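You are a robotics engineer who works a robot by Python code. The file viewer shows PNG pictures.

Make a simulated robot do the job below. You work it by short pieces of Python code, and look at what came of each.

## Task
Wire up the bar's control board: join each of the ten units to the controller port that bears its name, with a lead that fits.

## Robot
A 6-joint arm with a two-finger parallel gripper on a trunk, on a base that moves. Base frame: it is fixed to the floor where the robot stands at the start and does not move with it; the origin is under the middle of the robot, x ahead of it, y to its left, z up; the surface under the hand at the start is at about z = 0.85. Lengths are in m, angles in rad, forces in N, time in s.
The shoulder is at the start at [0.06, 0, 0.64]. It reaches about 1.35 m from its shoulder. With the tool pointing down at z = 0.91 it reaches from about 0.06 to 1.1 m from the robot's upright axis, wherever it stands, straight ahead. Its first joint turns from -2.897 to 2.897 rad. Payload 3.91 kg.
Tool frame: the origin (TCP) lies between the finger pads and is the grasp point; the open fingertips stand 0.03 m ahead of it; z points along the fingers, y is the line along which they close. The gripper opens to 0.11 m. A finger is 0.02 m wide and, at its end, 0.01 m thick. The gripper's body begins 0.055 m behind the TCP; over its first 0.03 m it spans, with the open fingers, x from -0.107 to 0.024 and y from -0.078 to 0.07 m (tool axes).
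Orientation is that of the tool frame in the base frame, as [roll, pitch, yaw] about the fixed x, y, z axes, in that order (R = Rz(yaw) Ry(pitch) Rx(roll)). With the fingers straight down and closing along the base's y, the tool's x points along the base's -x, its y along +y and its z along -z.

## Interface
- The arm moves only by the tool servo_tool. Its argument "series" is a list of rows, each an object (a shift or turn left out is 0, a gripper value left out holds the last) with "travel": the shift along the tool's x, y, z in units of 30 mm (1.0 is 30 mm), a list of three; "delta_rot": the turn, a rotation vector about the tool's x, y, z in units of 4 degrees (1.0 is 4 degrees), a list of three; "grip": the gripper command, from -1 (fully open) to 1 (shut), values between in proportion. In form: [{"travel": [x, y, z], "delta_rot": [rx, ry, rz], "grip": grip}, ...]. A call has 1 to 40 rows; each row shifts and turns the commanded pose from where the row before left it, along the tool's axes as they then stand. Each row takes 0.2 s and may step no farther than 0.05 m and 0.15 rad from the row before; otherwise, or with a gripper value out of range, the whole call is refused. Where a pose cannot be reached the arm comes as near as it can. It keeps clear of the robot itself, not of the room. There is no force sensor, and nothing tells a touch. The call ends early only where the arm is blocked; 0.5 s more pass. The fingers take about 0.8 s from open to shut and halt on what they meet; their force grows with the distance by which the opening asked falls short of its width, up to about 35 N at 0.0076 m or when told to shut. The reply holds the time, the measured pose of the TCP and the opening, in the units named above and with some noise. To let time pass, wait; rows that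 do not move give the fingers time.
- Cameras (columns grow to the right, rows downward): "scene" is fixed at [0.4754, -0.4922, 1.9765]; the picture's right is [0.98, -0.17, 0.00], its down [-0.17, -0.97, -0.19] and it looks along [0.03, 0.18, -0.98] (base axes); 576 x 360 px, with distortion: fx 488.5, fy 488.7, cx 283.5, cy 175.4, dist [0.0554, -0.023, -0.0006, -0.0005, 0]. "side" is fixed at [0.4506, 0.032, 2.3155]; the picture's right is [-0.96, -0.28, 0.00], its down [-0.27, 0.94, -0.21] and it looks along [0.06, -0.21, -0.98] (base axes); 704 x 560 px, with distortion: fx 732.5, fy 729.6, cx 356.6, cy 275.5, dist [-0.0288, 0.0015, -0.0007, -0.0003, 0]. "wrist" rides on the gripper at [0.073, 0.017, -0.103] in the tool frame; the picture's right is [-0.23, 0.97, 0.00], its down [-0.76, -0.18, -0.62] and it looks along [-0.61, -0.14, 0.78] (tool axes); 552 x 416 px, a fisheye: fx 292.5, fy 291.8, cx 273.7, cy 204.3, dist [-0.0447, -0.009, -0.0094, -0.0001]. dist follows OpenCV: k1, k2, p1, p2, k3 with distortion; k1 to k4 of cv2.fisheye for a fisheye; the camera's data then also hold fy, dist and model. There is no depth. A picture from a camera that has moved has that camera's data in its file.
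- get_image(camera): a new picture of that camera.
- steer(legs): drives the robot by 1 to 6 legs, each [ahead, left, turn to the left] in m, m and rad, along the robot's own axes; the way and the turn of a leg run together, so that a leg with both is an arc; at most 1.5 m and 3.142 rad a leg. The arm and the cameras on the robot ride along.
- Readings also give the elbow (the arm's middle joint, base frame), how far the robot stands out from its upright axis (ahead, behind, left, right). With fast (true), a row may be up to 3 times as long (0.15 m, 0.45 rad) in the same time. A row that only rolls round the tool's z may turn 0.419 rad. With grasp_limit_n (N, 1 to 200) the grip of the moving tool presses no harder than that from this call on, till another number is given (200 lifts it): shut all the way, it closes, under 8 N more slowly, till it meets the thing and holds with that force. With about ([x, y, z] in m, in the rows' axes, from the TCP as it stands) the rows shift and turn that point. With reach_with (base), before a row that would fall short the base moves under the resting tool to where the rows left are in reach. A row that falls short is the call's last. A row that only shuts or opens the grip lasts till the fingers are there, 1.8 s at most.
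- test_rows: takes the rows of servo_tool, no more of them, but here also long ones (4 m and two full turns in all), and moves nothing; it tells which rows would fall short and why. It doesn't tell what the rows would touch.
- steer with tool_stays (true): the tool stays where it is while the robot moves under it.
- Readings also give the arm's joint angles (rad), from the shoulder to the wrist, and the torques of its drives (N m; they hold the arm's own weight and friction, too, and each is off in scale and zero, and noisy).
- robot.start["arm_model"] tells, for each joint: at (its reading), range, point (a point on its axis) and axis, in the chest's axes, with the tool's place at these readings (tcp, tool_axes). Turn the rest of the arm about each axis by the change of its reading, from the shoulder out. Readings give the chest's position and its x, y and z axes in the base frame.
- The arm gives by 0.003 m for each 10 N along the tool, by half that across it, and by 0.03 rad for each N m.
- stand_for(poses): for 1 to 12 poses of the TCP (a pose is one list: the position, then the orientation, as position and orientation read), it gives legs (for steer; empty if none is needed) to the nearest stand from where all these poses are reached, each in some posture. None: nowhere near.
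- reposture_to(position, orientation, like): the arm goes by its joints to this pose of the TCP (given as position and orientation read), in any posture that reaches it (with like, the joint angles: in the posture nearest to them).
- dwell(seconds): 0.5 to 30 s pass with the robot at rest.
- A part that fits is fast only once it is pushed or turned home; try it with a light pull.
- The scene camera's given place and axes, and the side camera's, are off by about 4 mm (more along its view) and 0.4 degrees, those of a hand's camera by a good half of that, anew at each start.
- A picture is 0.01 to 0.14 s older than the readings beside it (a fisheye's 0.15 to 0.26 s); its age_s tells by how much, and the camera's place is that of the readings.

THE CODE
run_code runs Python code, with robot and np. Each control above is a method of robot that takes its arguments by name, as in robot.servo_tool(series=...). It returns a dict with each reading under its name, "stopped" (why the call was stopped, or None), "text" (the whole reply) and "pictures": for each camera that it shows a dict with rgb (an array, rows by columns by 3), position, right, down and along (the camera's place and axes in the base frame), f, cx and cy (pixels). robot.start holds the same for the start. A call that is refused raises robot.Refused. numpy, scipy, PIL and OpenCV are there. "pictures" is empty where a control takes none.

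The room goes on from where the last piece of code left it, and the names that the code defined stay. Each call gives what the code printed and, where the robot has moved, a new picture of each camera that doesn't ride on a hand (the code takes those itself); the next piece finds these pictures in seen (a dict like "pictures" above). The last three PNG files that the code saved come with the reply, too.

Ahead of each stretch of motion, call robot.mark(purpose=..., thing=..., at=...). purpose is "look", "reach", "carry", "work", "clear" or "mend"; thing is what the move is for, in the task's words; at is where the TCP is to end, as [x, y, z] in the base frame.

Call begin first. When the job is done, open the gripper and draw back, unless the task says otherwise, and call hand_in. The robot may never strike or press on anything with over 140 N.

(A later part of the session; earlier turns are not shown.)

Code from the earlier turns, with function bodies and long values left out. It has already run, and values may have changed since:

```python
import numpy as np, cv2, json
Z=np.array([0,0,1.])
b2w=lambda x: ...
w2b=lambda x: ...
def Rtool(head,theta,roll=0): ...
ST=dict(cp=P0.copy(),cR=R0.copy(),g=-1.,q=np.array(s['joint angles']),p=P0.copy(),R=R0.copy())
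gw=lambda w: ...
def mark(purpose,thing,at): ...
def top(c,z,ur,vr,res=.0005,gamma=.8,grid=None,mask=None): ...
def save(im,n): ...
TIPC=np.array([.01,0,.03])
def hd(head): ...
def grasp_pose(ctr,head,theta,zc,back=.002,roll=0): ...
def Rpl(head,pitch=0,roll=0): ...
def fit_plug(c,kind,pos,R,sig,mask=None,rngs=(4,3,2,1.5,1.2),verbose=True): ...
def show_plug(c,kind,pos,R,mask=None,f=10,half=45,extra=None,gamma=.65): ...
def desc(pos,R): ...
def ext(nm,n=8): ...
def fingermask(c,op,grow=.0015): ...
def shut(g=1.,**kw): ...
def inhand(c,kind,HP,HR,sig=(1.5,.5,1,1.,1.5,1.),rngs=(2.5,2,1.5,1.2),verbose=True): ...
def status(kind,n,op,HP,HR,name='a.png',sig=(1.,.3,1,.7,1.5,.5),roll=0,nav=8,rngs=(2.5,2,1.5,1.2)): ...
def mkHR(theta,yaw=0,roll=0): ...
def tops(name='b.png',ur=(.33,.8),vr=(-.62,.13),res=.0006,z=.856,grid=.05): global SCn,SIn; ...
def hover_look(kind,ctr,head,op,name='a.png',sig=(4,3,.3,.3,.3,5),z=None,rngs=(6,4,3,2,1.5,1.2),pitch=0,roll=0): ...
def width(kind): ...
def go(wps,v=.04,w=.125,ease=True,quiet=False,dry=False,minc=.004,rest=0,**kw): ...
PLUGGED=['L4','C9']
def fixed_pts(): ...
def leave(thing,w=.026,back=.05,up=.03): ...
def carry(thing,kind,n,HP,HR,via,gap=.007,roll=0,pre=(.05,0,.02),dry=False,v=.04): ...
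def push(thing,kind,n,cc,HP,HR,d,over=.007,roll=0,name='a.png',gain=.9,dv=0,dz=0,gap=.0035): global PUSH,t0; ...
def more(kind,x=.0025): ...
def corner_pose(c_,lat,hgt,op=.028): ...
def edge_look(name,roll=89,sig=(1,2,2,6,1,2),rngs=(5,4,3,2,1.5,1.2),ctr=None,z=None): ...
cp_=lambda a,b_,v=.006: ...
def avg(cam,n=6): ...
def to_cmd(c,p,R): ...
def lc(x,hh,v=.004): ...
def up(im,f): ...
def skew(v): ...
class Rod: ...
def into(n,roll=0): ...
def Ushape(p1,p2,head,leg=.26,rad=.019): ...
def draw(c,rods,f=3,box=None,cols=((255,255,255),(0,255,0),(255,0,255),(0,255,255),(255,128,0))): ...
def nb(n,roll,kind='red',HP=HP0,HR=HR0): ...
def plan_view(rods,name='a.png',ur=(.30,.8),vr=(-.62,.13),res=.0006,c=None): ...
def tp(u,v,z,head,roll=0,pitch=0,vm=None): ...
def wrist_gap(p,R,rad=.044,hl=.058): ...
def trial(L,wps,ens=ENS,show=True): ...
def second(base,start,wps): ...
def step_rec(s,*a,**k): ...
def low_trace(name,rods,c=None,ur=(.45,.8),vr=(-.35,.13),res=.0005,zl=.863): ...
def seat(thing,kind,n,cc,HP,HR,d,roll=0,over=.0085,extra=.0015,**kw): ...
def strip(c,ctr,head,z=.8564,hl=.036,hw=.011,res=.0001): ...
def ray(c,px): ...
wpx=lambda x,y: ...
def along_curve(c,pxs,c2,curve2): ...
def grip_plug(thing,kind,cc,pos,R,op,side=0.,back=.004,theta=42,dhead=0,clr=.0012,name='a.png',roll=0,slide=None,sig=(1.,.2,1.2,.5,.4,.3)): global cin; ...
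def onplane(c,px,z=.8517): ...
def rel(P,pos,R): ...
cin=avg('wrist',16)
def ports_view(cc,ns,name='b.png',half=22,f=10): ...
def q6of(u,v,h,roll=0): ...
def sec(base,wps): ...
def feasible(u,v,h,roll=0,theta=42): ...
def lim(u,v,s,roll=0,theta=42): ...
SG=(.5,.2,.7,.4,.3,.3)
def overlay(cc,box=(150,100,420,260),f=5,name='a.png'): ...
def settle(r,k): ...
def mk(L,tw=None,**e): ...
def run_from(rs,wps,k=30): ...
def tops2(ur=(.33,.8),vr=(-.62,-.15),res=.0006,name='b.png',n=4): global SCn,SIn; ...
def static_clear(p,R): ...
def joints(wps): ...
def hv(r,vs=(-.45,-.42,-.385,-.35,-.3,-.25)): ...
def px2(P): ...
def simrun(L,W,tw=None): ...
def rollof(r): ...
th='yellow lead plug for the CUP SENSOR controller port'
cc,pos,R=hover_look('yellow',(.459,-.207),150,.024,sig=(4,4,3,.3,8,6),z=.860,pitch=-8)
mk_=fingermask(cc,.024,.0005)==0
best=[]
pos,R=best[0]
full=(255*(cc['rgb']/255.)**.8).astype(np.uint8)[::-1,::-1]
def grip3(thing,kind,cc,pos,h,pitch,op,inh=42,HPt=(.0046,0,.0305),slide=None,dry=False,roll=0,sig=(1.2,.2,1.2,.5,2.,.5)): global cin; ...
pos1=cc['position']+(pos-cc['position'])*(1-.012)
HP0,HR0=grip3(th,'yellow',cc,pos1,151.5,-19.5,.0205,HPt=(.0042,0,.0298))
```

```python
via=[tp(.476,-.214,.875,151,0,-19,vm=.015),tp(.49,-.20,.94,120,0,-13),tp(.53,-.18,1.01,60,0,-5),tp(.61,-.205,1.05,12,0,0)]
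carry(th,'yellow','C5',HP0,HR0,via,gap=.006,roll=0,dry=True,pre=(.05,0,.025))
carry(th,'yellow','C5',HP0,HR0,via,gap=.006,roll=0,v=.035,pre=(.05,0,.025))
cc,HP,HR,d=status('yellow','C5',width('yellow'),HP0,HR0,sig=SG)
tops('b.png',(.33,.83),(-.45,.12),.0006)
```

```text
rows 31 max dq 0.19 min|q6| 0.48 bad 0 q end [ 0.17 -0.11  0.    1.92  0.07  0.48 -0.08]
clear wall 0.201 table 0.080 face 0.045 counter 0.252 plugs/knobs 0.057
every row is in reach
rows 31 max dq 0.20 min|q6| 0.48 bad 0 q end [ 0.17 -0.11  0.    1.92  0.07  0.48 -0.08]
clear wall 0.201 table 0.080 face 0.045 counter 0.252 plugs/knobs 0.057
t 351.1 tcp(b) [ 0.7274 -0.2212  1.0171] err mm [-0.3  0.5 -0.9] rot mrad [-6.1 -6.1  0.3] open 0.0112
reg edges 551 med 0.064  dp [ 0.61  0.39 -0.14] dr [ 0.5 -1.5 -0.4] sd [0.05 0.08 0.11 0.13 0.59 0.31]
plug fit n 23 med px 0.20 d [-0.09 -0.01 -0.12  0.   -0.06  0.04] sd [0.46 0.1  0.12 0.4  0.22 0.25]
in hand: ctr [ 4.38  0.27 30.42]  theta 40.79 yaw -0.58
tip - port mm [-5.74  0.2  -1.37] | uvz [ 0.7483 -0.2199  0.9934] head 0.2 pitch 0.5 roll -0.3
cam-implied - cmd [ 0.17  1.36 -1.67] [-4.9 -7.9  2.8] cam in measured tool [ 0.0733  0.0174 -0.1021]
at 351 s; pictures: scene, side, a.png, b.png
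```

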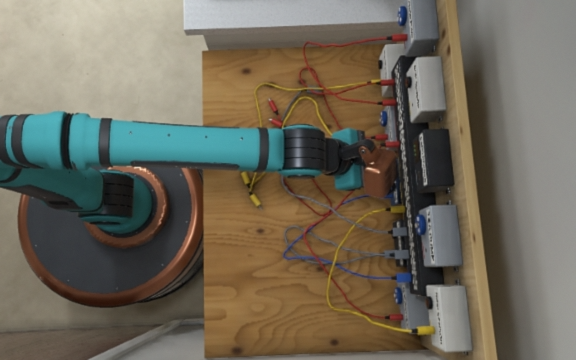

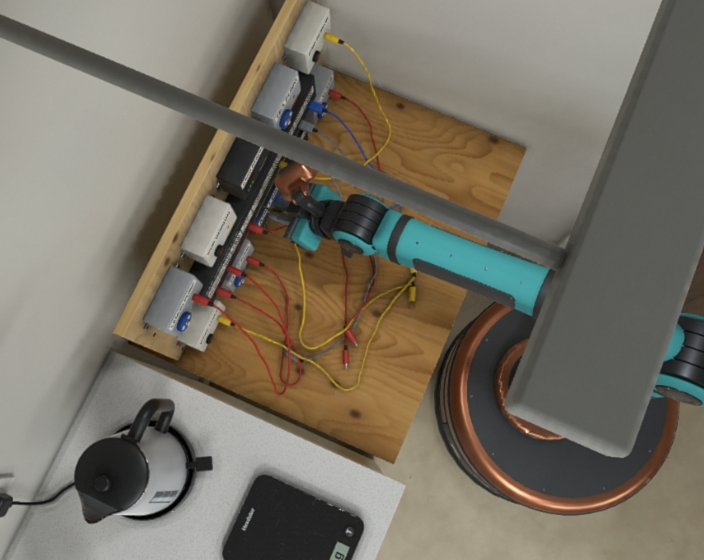

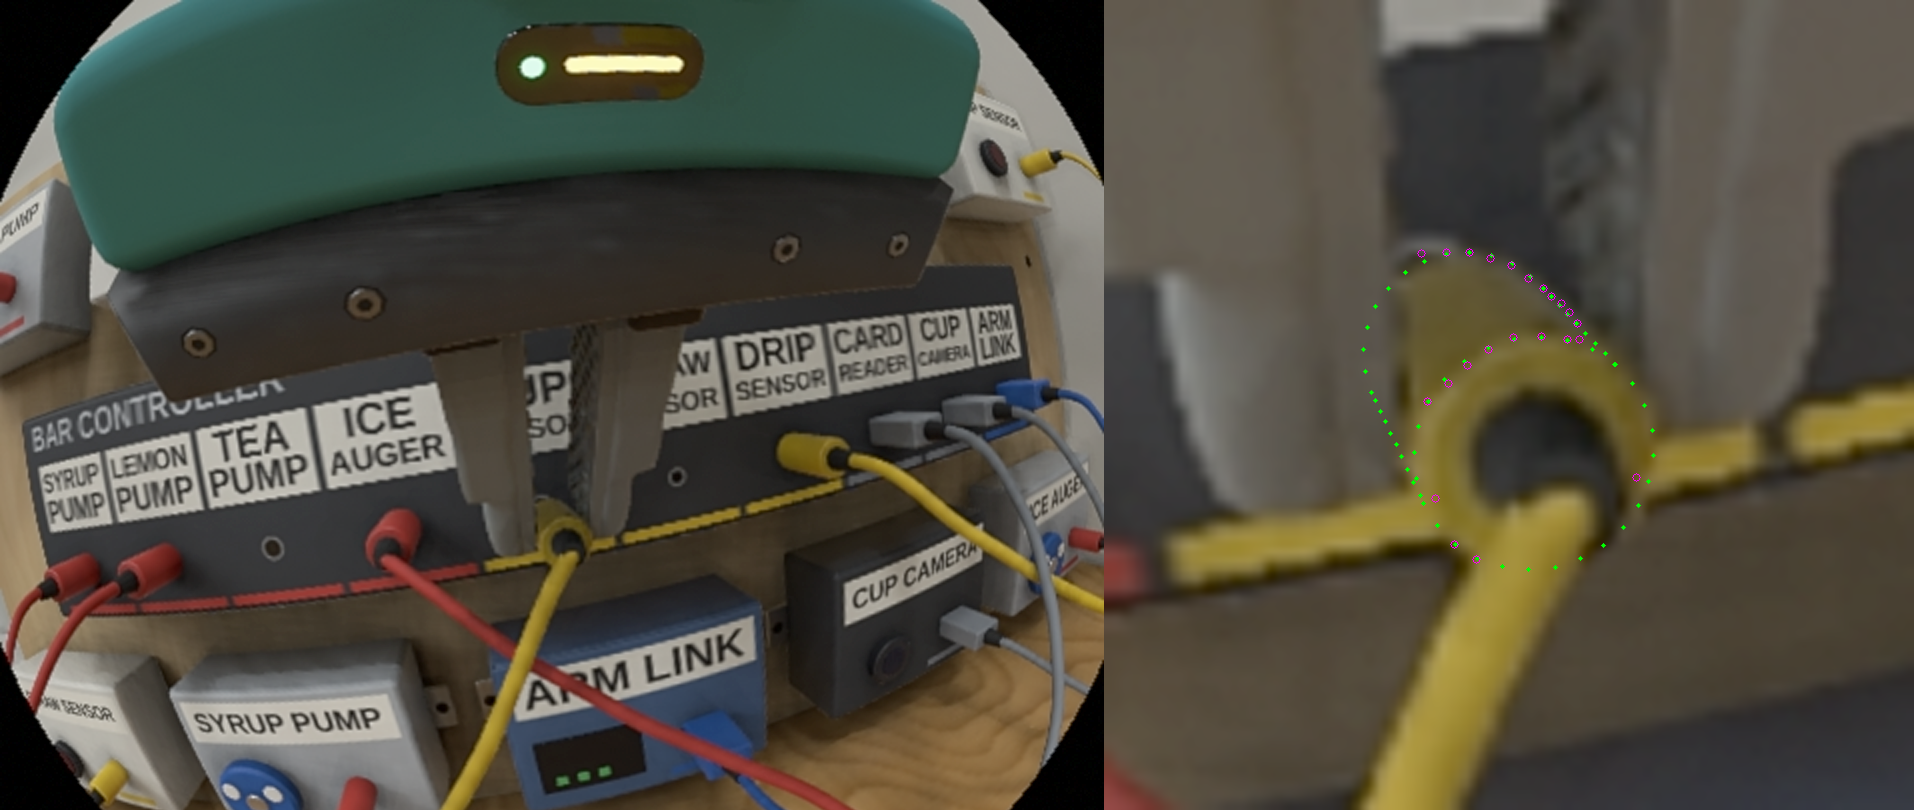

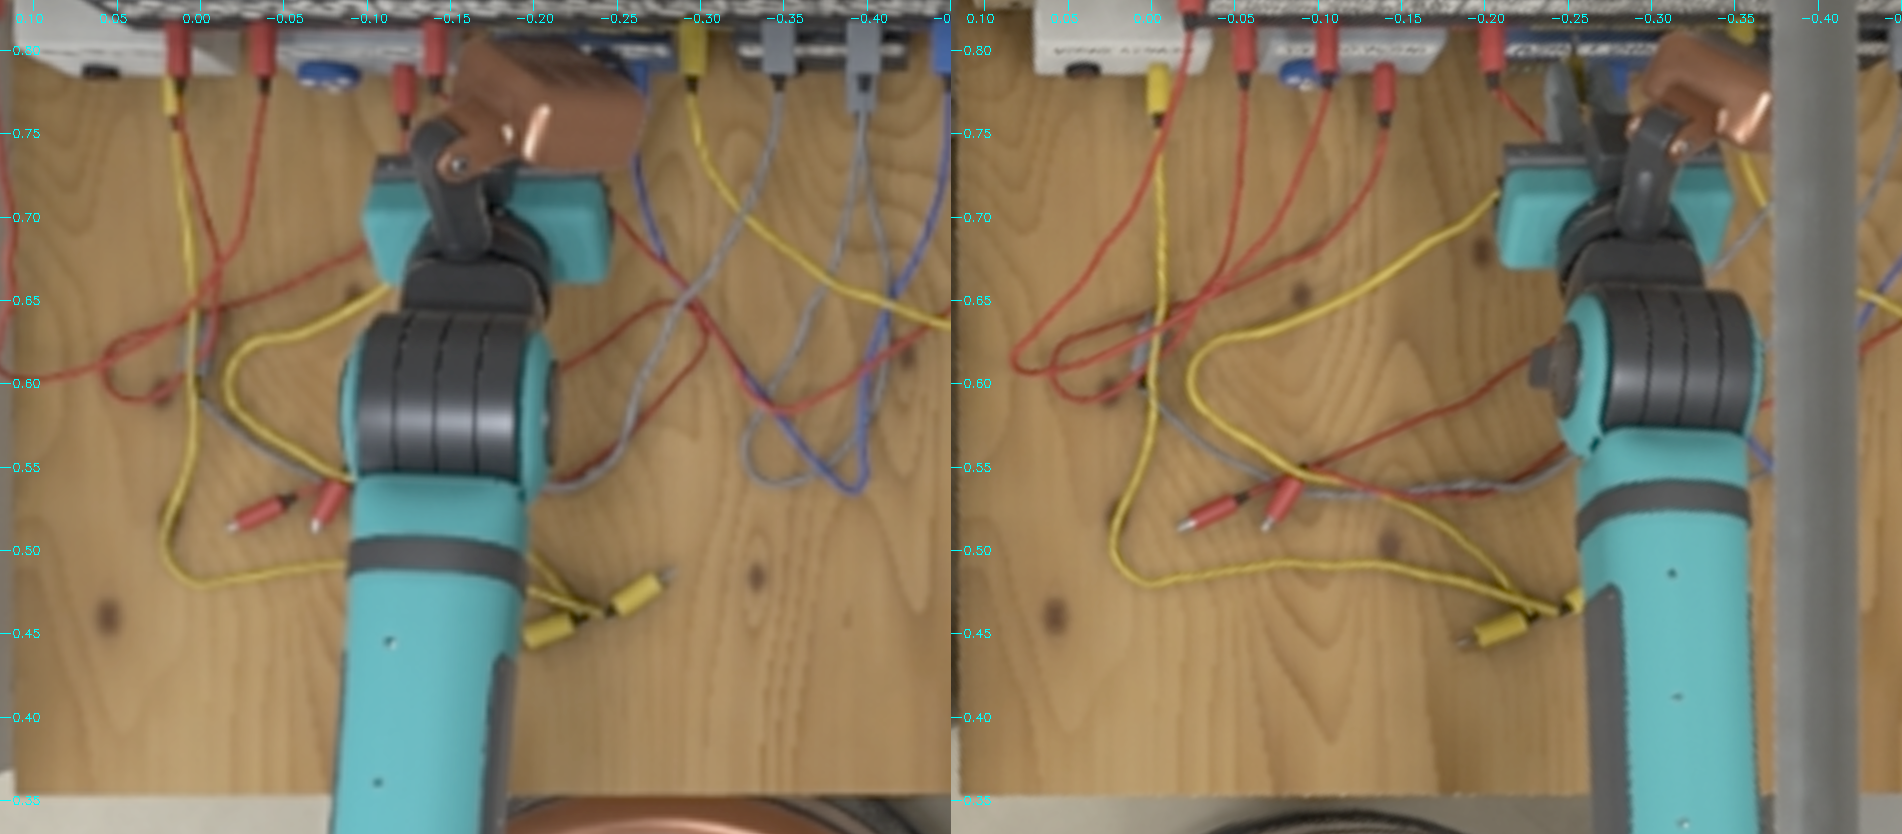

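```python
ok=seat(th,'yellow','C5',cc,HP,HR,d,roll=0,over=.009,gap=.003); print(ok)
SCn=ext('scene',12); SIn=ext('side',12)
a=top(SCn,.856,(.40,.68),(-.31,.07),.0003,.7,grid=.05); b_=top(SIn,.856,(.40,.68),(-.31,.07),.0003,.7,grid=.05)
save(np.vstack([a,b_]),'b.png')
```

```text
reg edges 537 med 0.070  dp [ 0.57  0.38 -1.27] dr [ 0.  -1.5  0.5] sd [0.05 0.07 0.09 0.13 0.54 0.31]
plug fit n 26 med px 0.25 d [-0.28 -0.1  -0.06  0.   -1.06 -0.3 ] sd [0.37 0.08 0.1  0.4  0.27 0.24]
in hand: ctr [ 4.61  0.17 30.24]  theta 41.84 yaw -0.88
tip - port mm [14.34 -0.43  0.01] | uvz [ 0.7683 -0.2201  0.9951] head -0.7 pitch -0.3 roll -0.4
cam-implied - cmd [-7.67  1.62 -0.84] [-11.1  15.2  -3.4] cam in measured tool [ 0.0756  0.0176 -0.1009]
body front to face mm -0.3  lag mm 7.8 force [19.8  2.3  3. ]
light pull: hand came back 0.0 mm force [-4.8 -0.7  0.6]
True
at 355 s; pictures: scene, side, a.png, b.png
```

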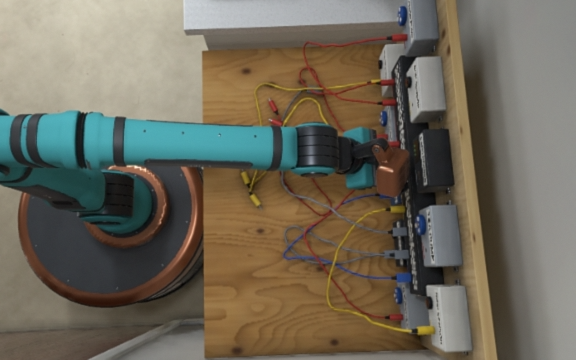

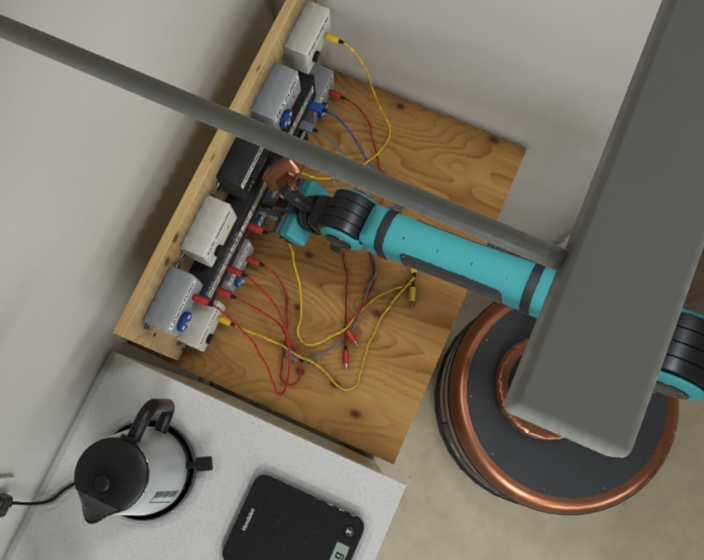

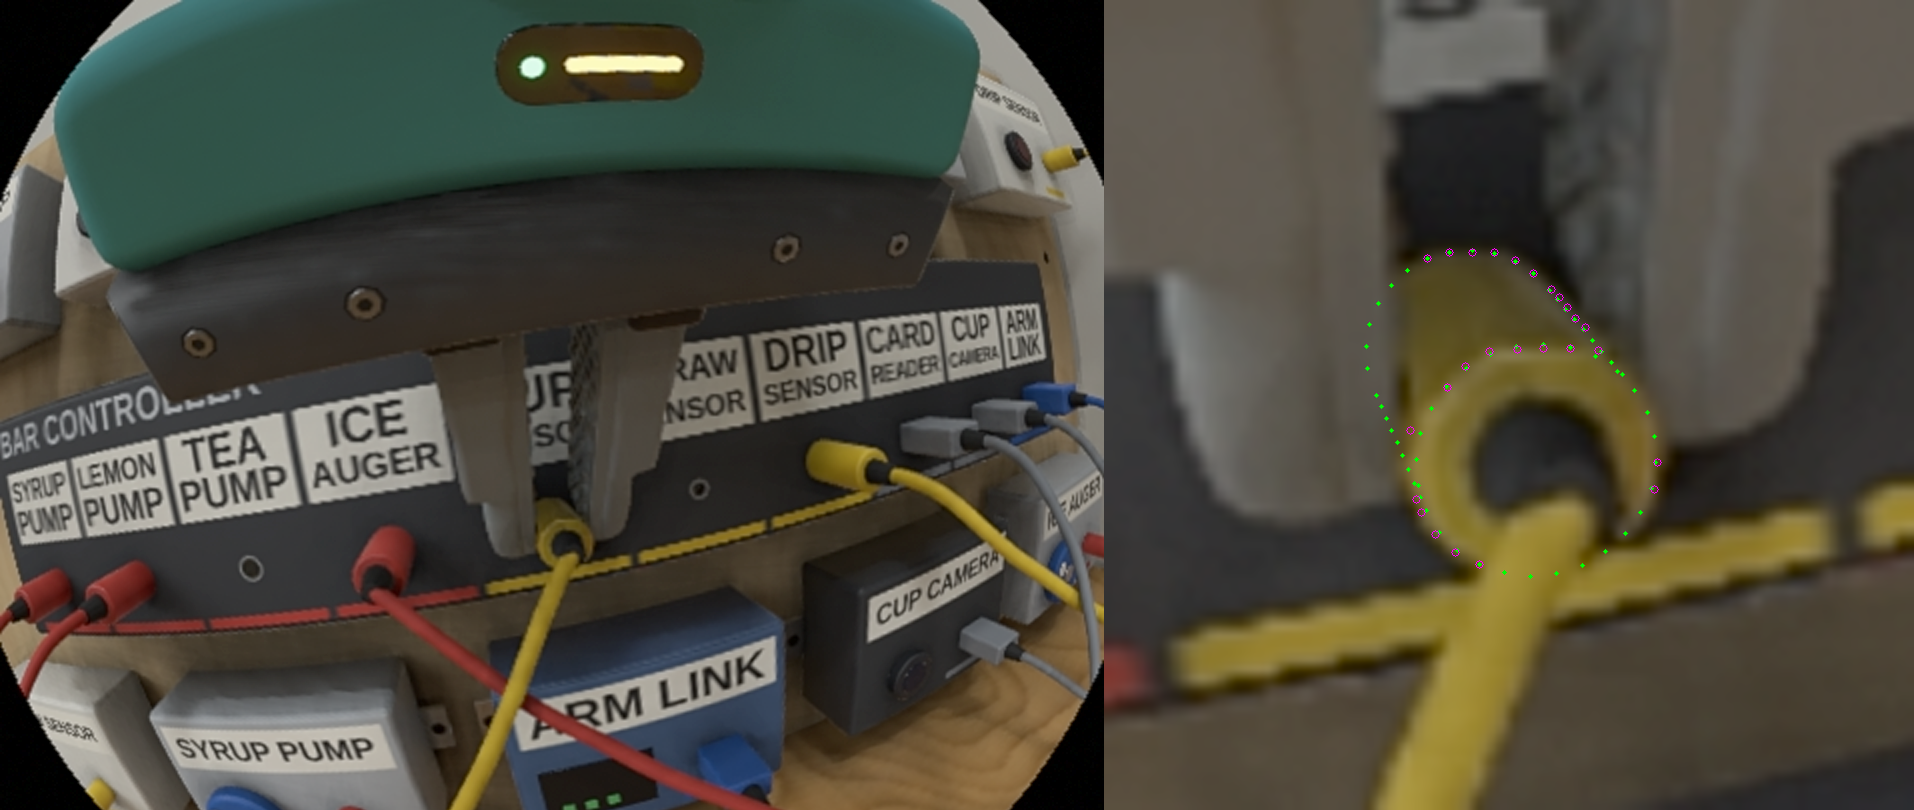

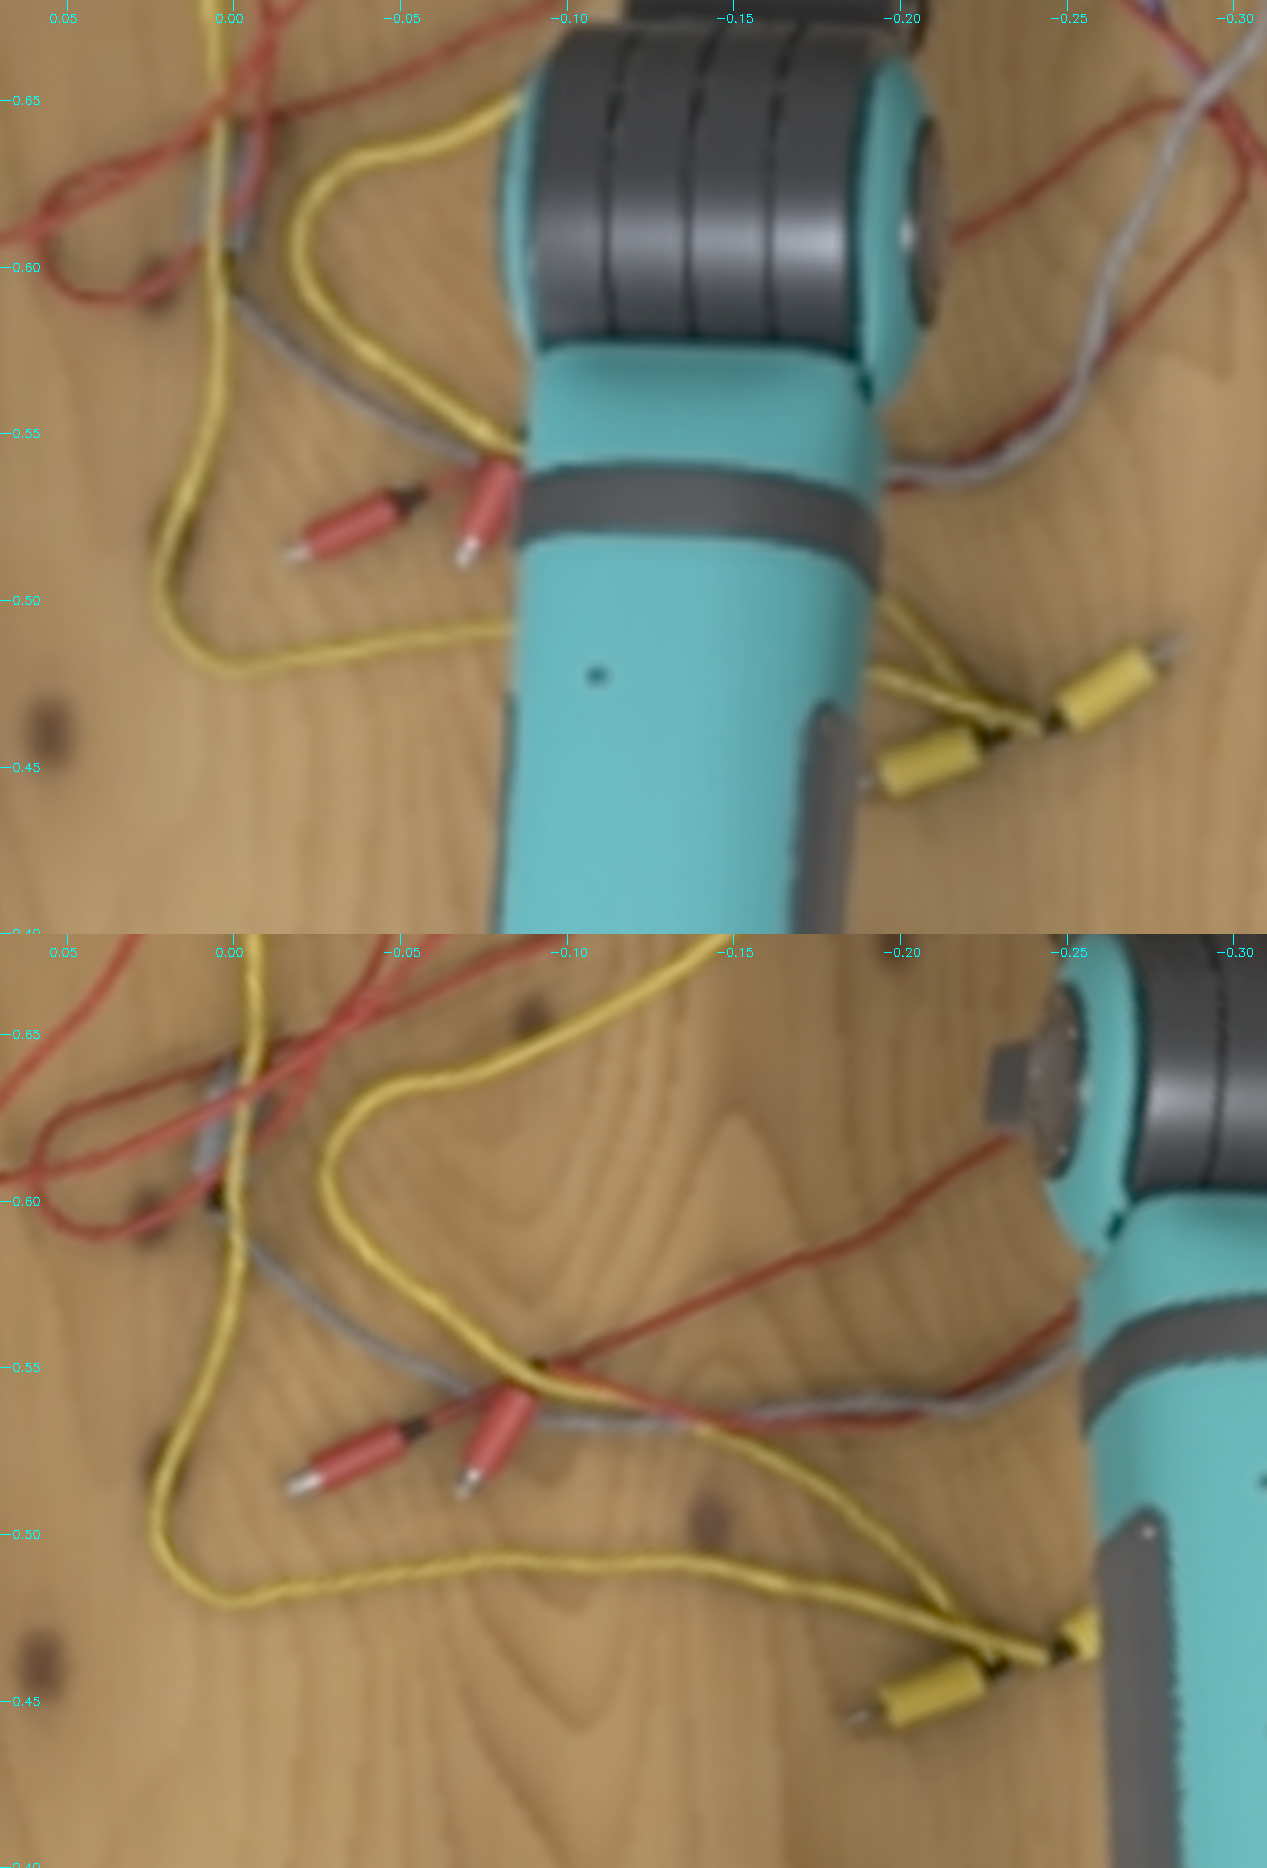

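```python
PLUGGED.append('C5')
leave(th,.021)
th='red lead plug for the TEA PUMP controller port'
p,R=grasp_pose((.521,-.035),115,42,.851+.036,back=.004)
wv=[(b2w([.59,-.14,1.08]),Rtool(35,42),None),(b2w([.535,-.07,1.02]),Rtool(95,42),None),(p+Z*.03,R,None),(p,R,None,.025)]
mark('reach',th,p-Z*.036); go(wv,rest=2)
cc,pos,R=hover_look('red',(.521,-.035),115,.021,sig=(4,4,.3,.3,.3,6))
```

```text
opening 0.0211 t 355.4 None
rows 22 max dq 0.19 min|q6| 0.56 bad 0 q end [ 0.1  -0.03  0.    2.03  0.75  1.56 -2.15]
clear wall 0.293 table 0.065 face 0.075 counter 0.151 plugs/knobs 0.084
t 361.2 tcp(b) [ 0.5307 -0.0537  0.911 ] err mm [ 1.4 -0.9 -3.5] rot mrad [-9.7 -9.5  2.5] open 0.0211
reg wood 6514 ncc 0.41  dp [ 0.24 -1.37 -1.04] dr [4.8 0.9 3.1] sd [0.37 0.24 0.21 1.08 0.84 1.53]
cam-implied - cmd [ 2.07  0.33 -3.63] [-0.7 -6.9  5.2] cam in measured tool [ 0.0734  0.0155 -0.1016]
plug fit n 54 med px 0.15 d [-1.18 -1.71 -0.43 -0.    0.    0.26] sd [0.54 0.07 0.23 0.3  0.2  0.21]
uvz [ 0.523  -0.0353  0.8558] head 115.3 pitch -0.0 roll -0.0
at 361 s; pictures: scene, side, a.png
```

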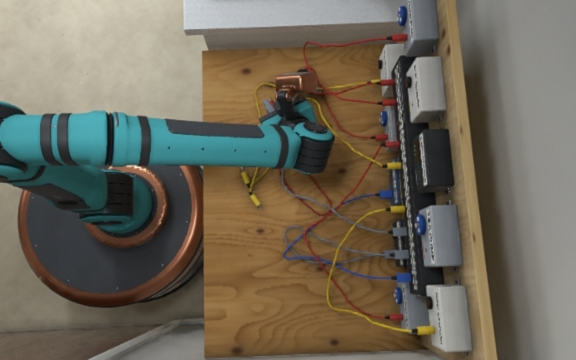

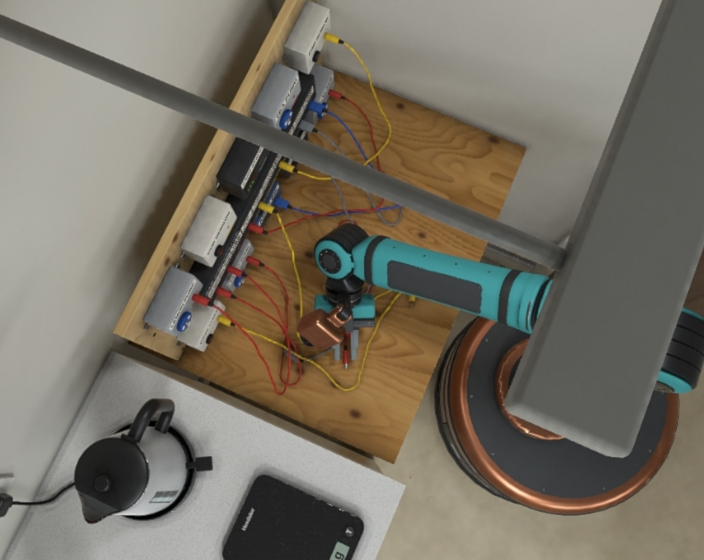

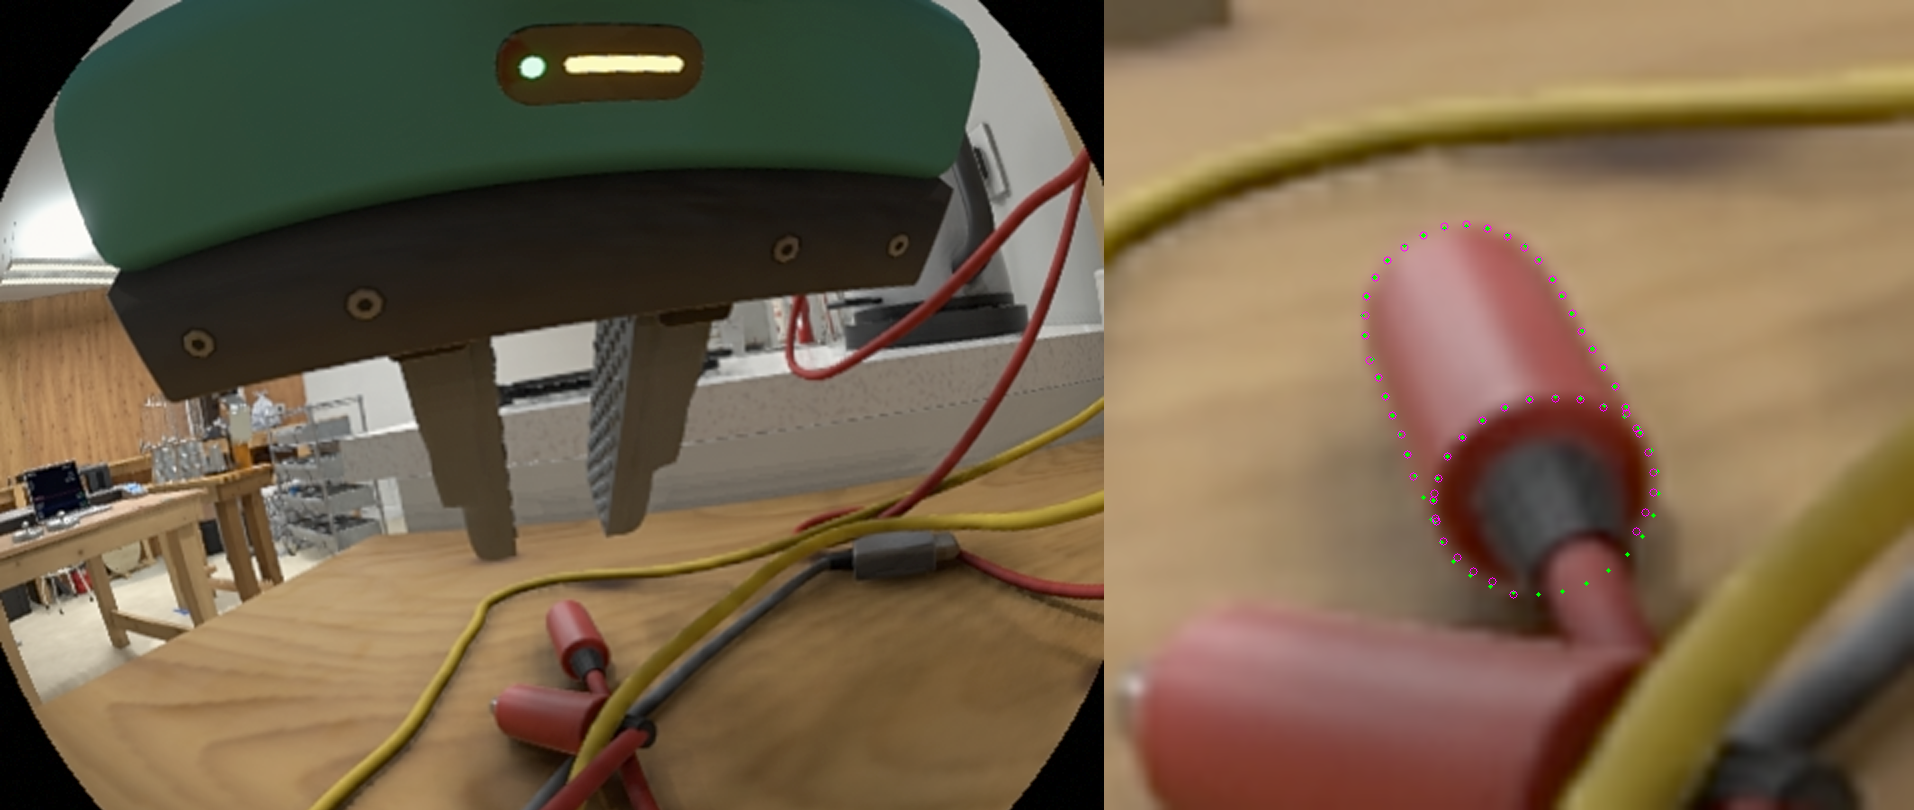

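```python
HP0,HR0=grip_plug(th,'red',cc,pos,R,.021,side=0,back=.0035,dhead=0,clr=.002)
```

```text
opening 0.0118 t 363.2 None
plug fit n 19 med px 0.11 d [ 0.27  0.06  1.35  0.   -0.03 -0.31] sd [0.84 0.13 0.19 0.5  0.26 0.27]
in hand: ctr [ 3.87  0.06 29.56]  theta 42.13 yaw -0.31
expected [ 5.1  0.  30.3]
at 363 s; pictures: scene, side, a.png
```

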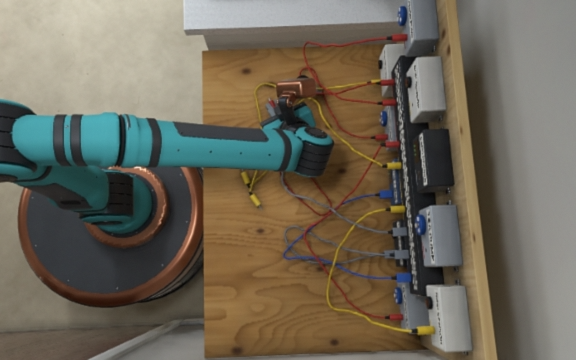

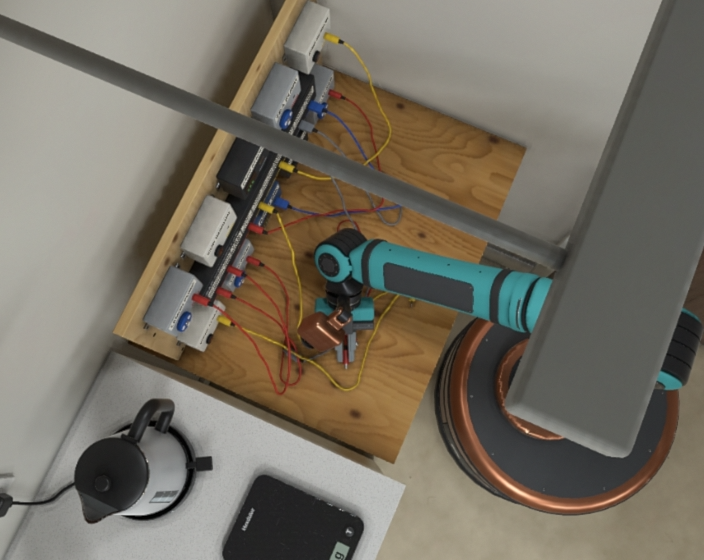

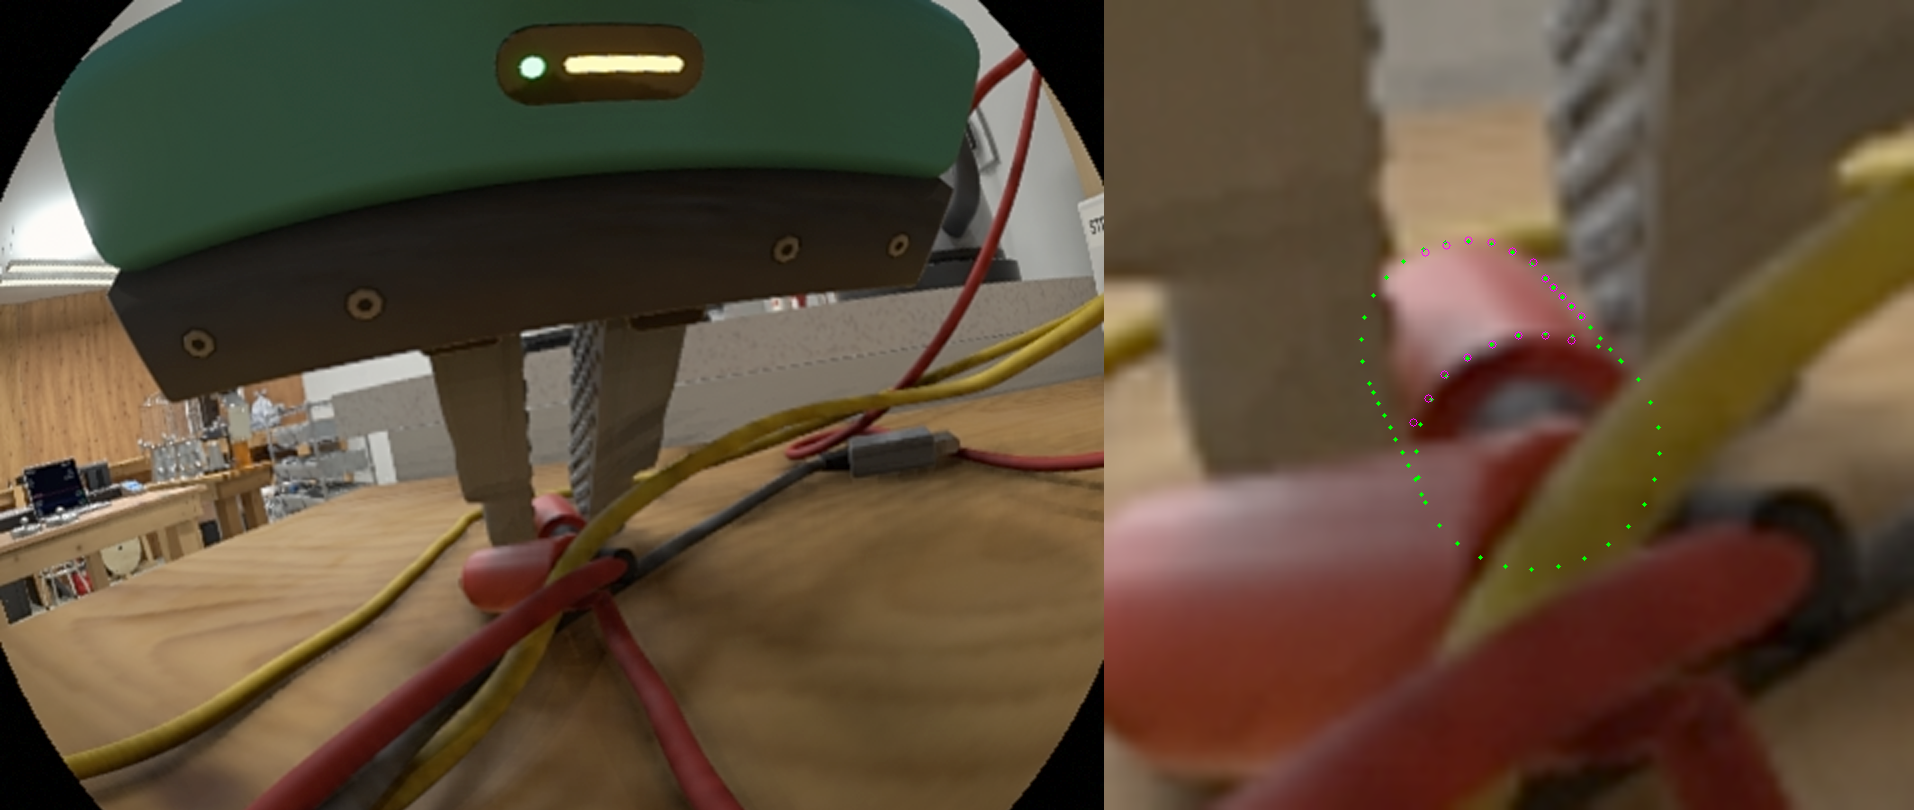

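```python
via=[tp(.505,0.0,.895,112,vm=.02),tp(.50,-.02,1.0,75,vm=.035),tp(.55,-.08,1.05,30),tp(.63,-.125,1.045,5)]
print(nb('C3',0,'red',HP0,HR0))
carry(th,'red','C3',HP0,HR0,via,gap=.006,roll=0,v=.035,pre=(.05,0,.02))
cc,HP,HR,d=status('red','C3',width('red'),HP0,HR0,sig=SG)
tops('b.png',(.33,.83),(-.45,.12),.0006)
```

```text
({'U2': 6}, 383, 20)
rows 27 max dq 0.22 min|q6| 0.52 bad 0 q end [-0.01 -0.09  0.    1.89 -0.2   0.52  0.27]
clear wall 0.348 table 0.034 face 0.036 counter 0.125 plugs/knobs 0.055
t 368.8 tcp(b) [ 0.7324 -0.1295  1.0162] err mm [-0.7  1.9 -1.5] rot mrad [-6.4 -2.6 -1.3] open 0.0118
reg edges 477 med 0.068  dp [ 1.24 -0.96 -0.88] dr [ 2.9  0.4 -0.8] sd [0.06 0.08 0.12 0.14 0.64 0.35]
plug fit n 25 med px 0.16 d [ 0.02  0.07 -0.14 -0.   -0.02 -0.  ] sd [0.44 0.09 0.13 0.4  0.23 0.24]
in hand: ctr [ 3.96  0.13 29.67]  theta 42.15 yaw -0.31
tip - port mm [-5.69  0.86 -3.37] | uvz [ 0.7528 -0.1292  0.9915] head 0.0 pitch 0.3 roll -0.3
cam-implied - cmd [ 0.18  2.11 -3.43] [-5.5 -4.7  0.4] cam in measured tool [ 0.0739  0.0169 -0.1009]
at 369 s; pictures: scene, side, a.png, b.png
```

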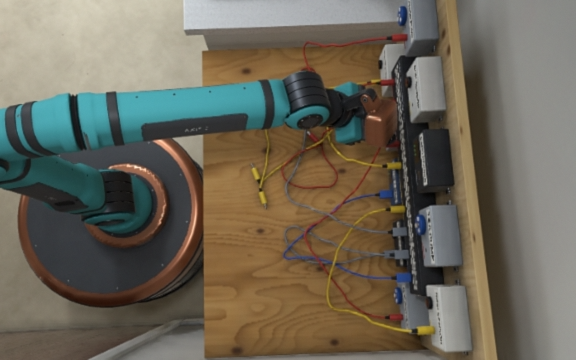

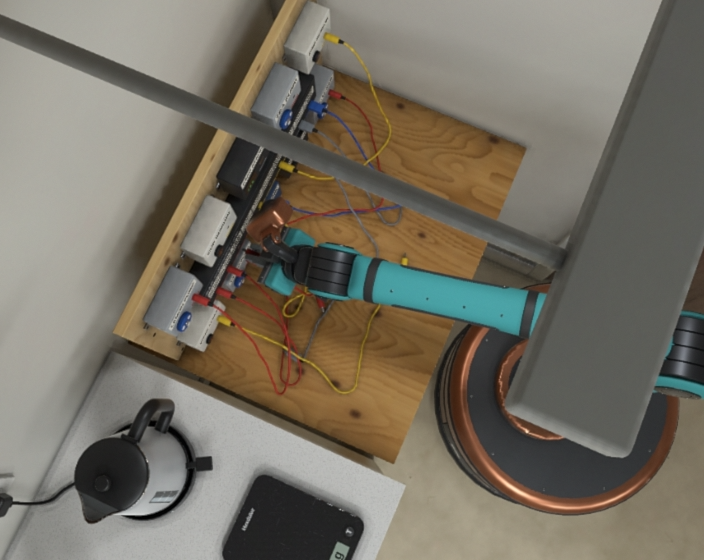

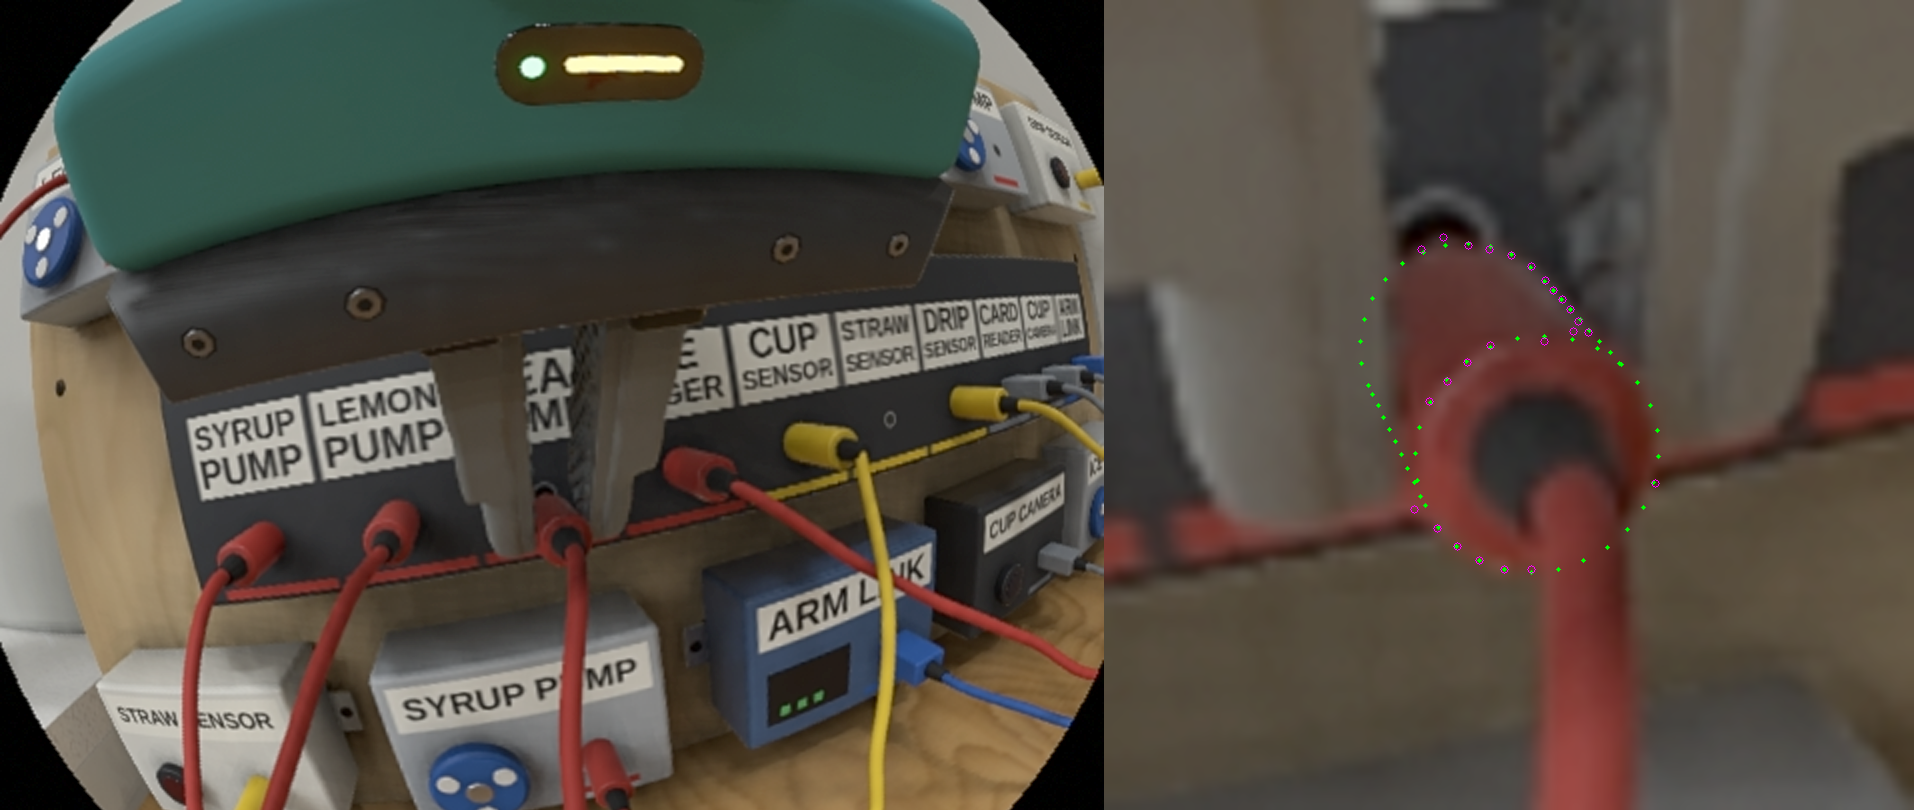

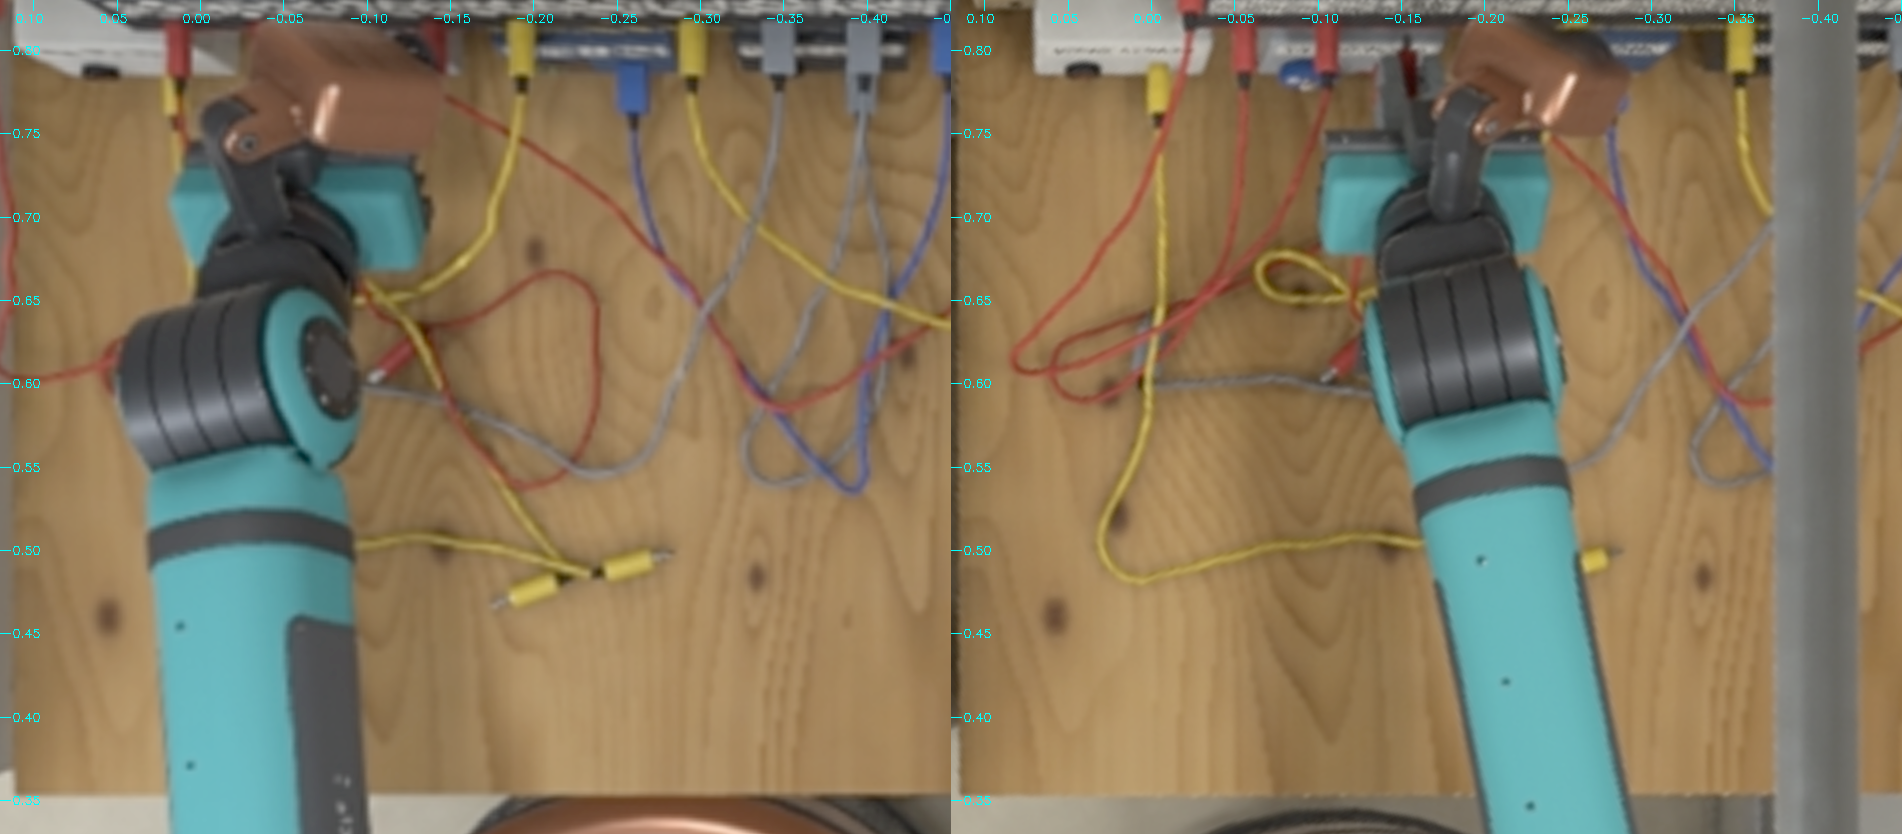

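```python
ok=seat(th,'red','C3',cc,HP,HR,d,roll=0,over=.009,gap=.004,gain=.92); print(ok)
SCn=ext('scene',12); SIn=ext('side',12)
a=top(SCn,.856,(.44,.72),(-.31,.07),.0003,.7,grid=.05); b_=top(SIn,.856,(.44,.72),(-.31,.07),.0003,.7,grid=.05)
save(np.vstack([a,b_]),'b.png')
```

```text
reg edges 459 med 0.061  dp [-0.28 -0.47 -0.93] dr [ 1.1 -0.6  0.4] sd [0.05 0.07 0.09 0.13 0.56 0.32]
plug fit n 24 med px 0.19 d [-0.15 -0.01 -0.07  0.   -0.14 -0.24] sd [0.38 0.08 0.11 0.4  0.25 0.24]
in hand: ctr [ 4.11  0.11 29.61]  theta 42.30 yaw -0.55
tip - port mm [11.02 -0.33 -0.45] | uvz [ 0.7695 -0.1302  0.9949] head -0.3 pitch -0.8 roll -0.4
cam-implied - cmd [-6.78  2.03 -2.9 ] [-12.   11.4  -1.3] cam in measured tool [ 0.0735  0.0167 -0.102 ]
body front to face mm -1.5  lag mm 7.0 force [19.   1.7  2.2]
light pull: hand came back 0.1 mm force [-3.4 -0.2  2.4]
True
at 372 s; pictures: scene, side, a.png, b.png
```

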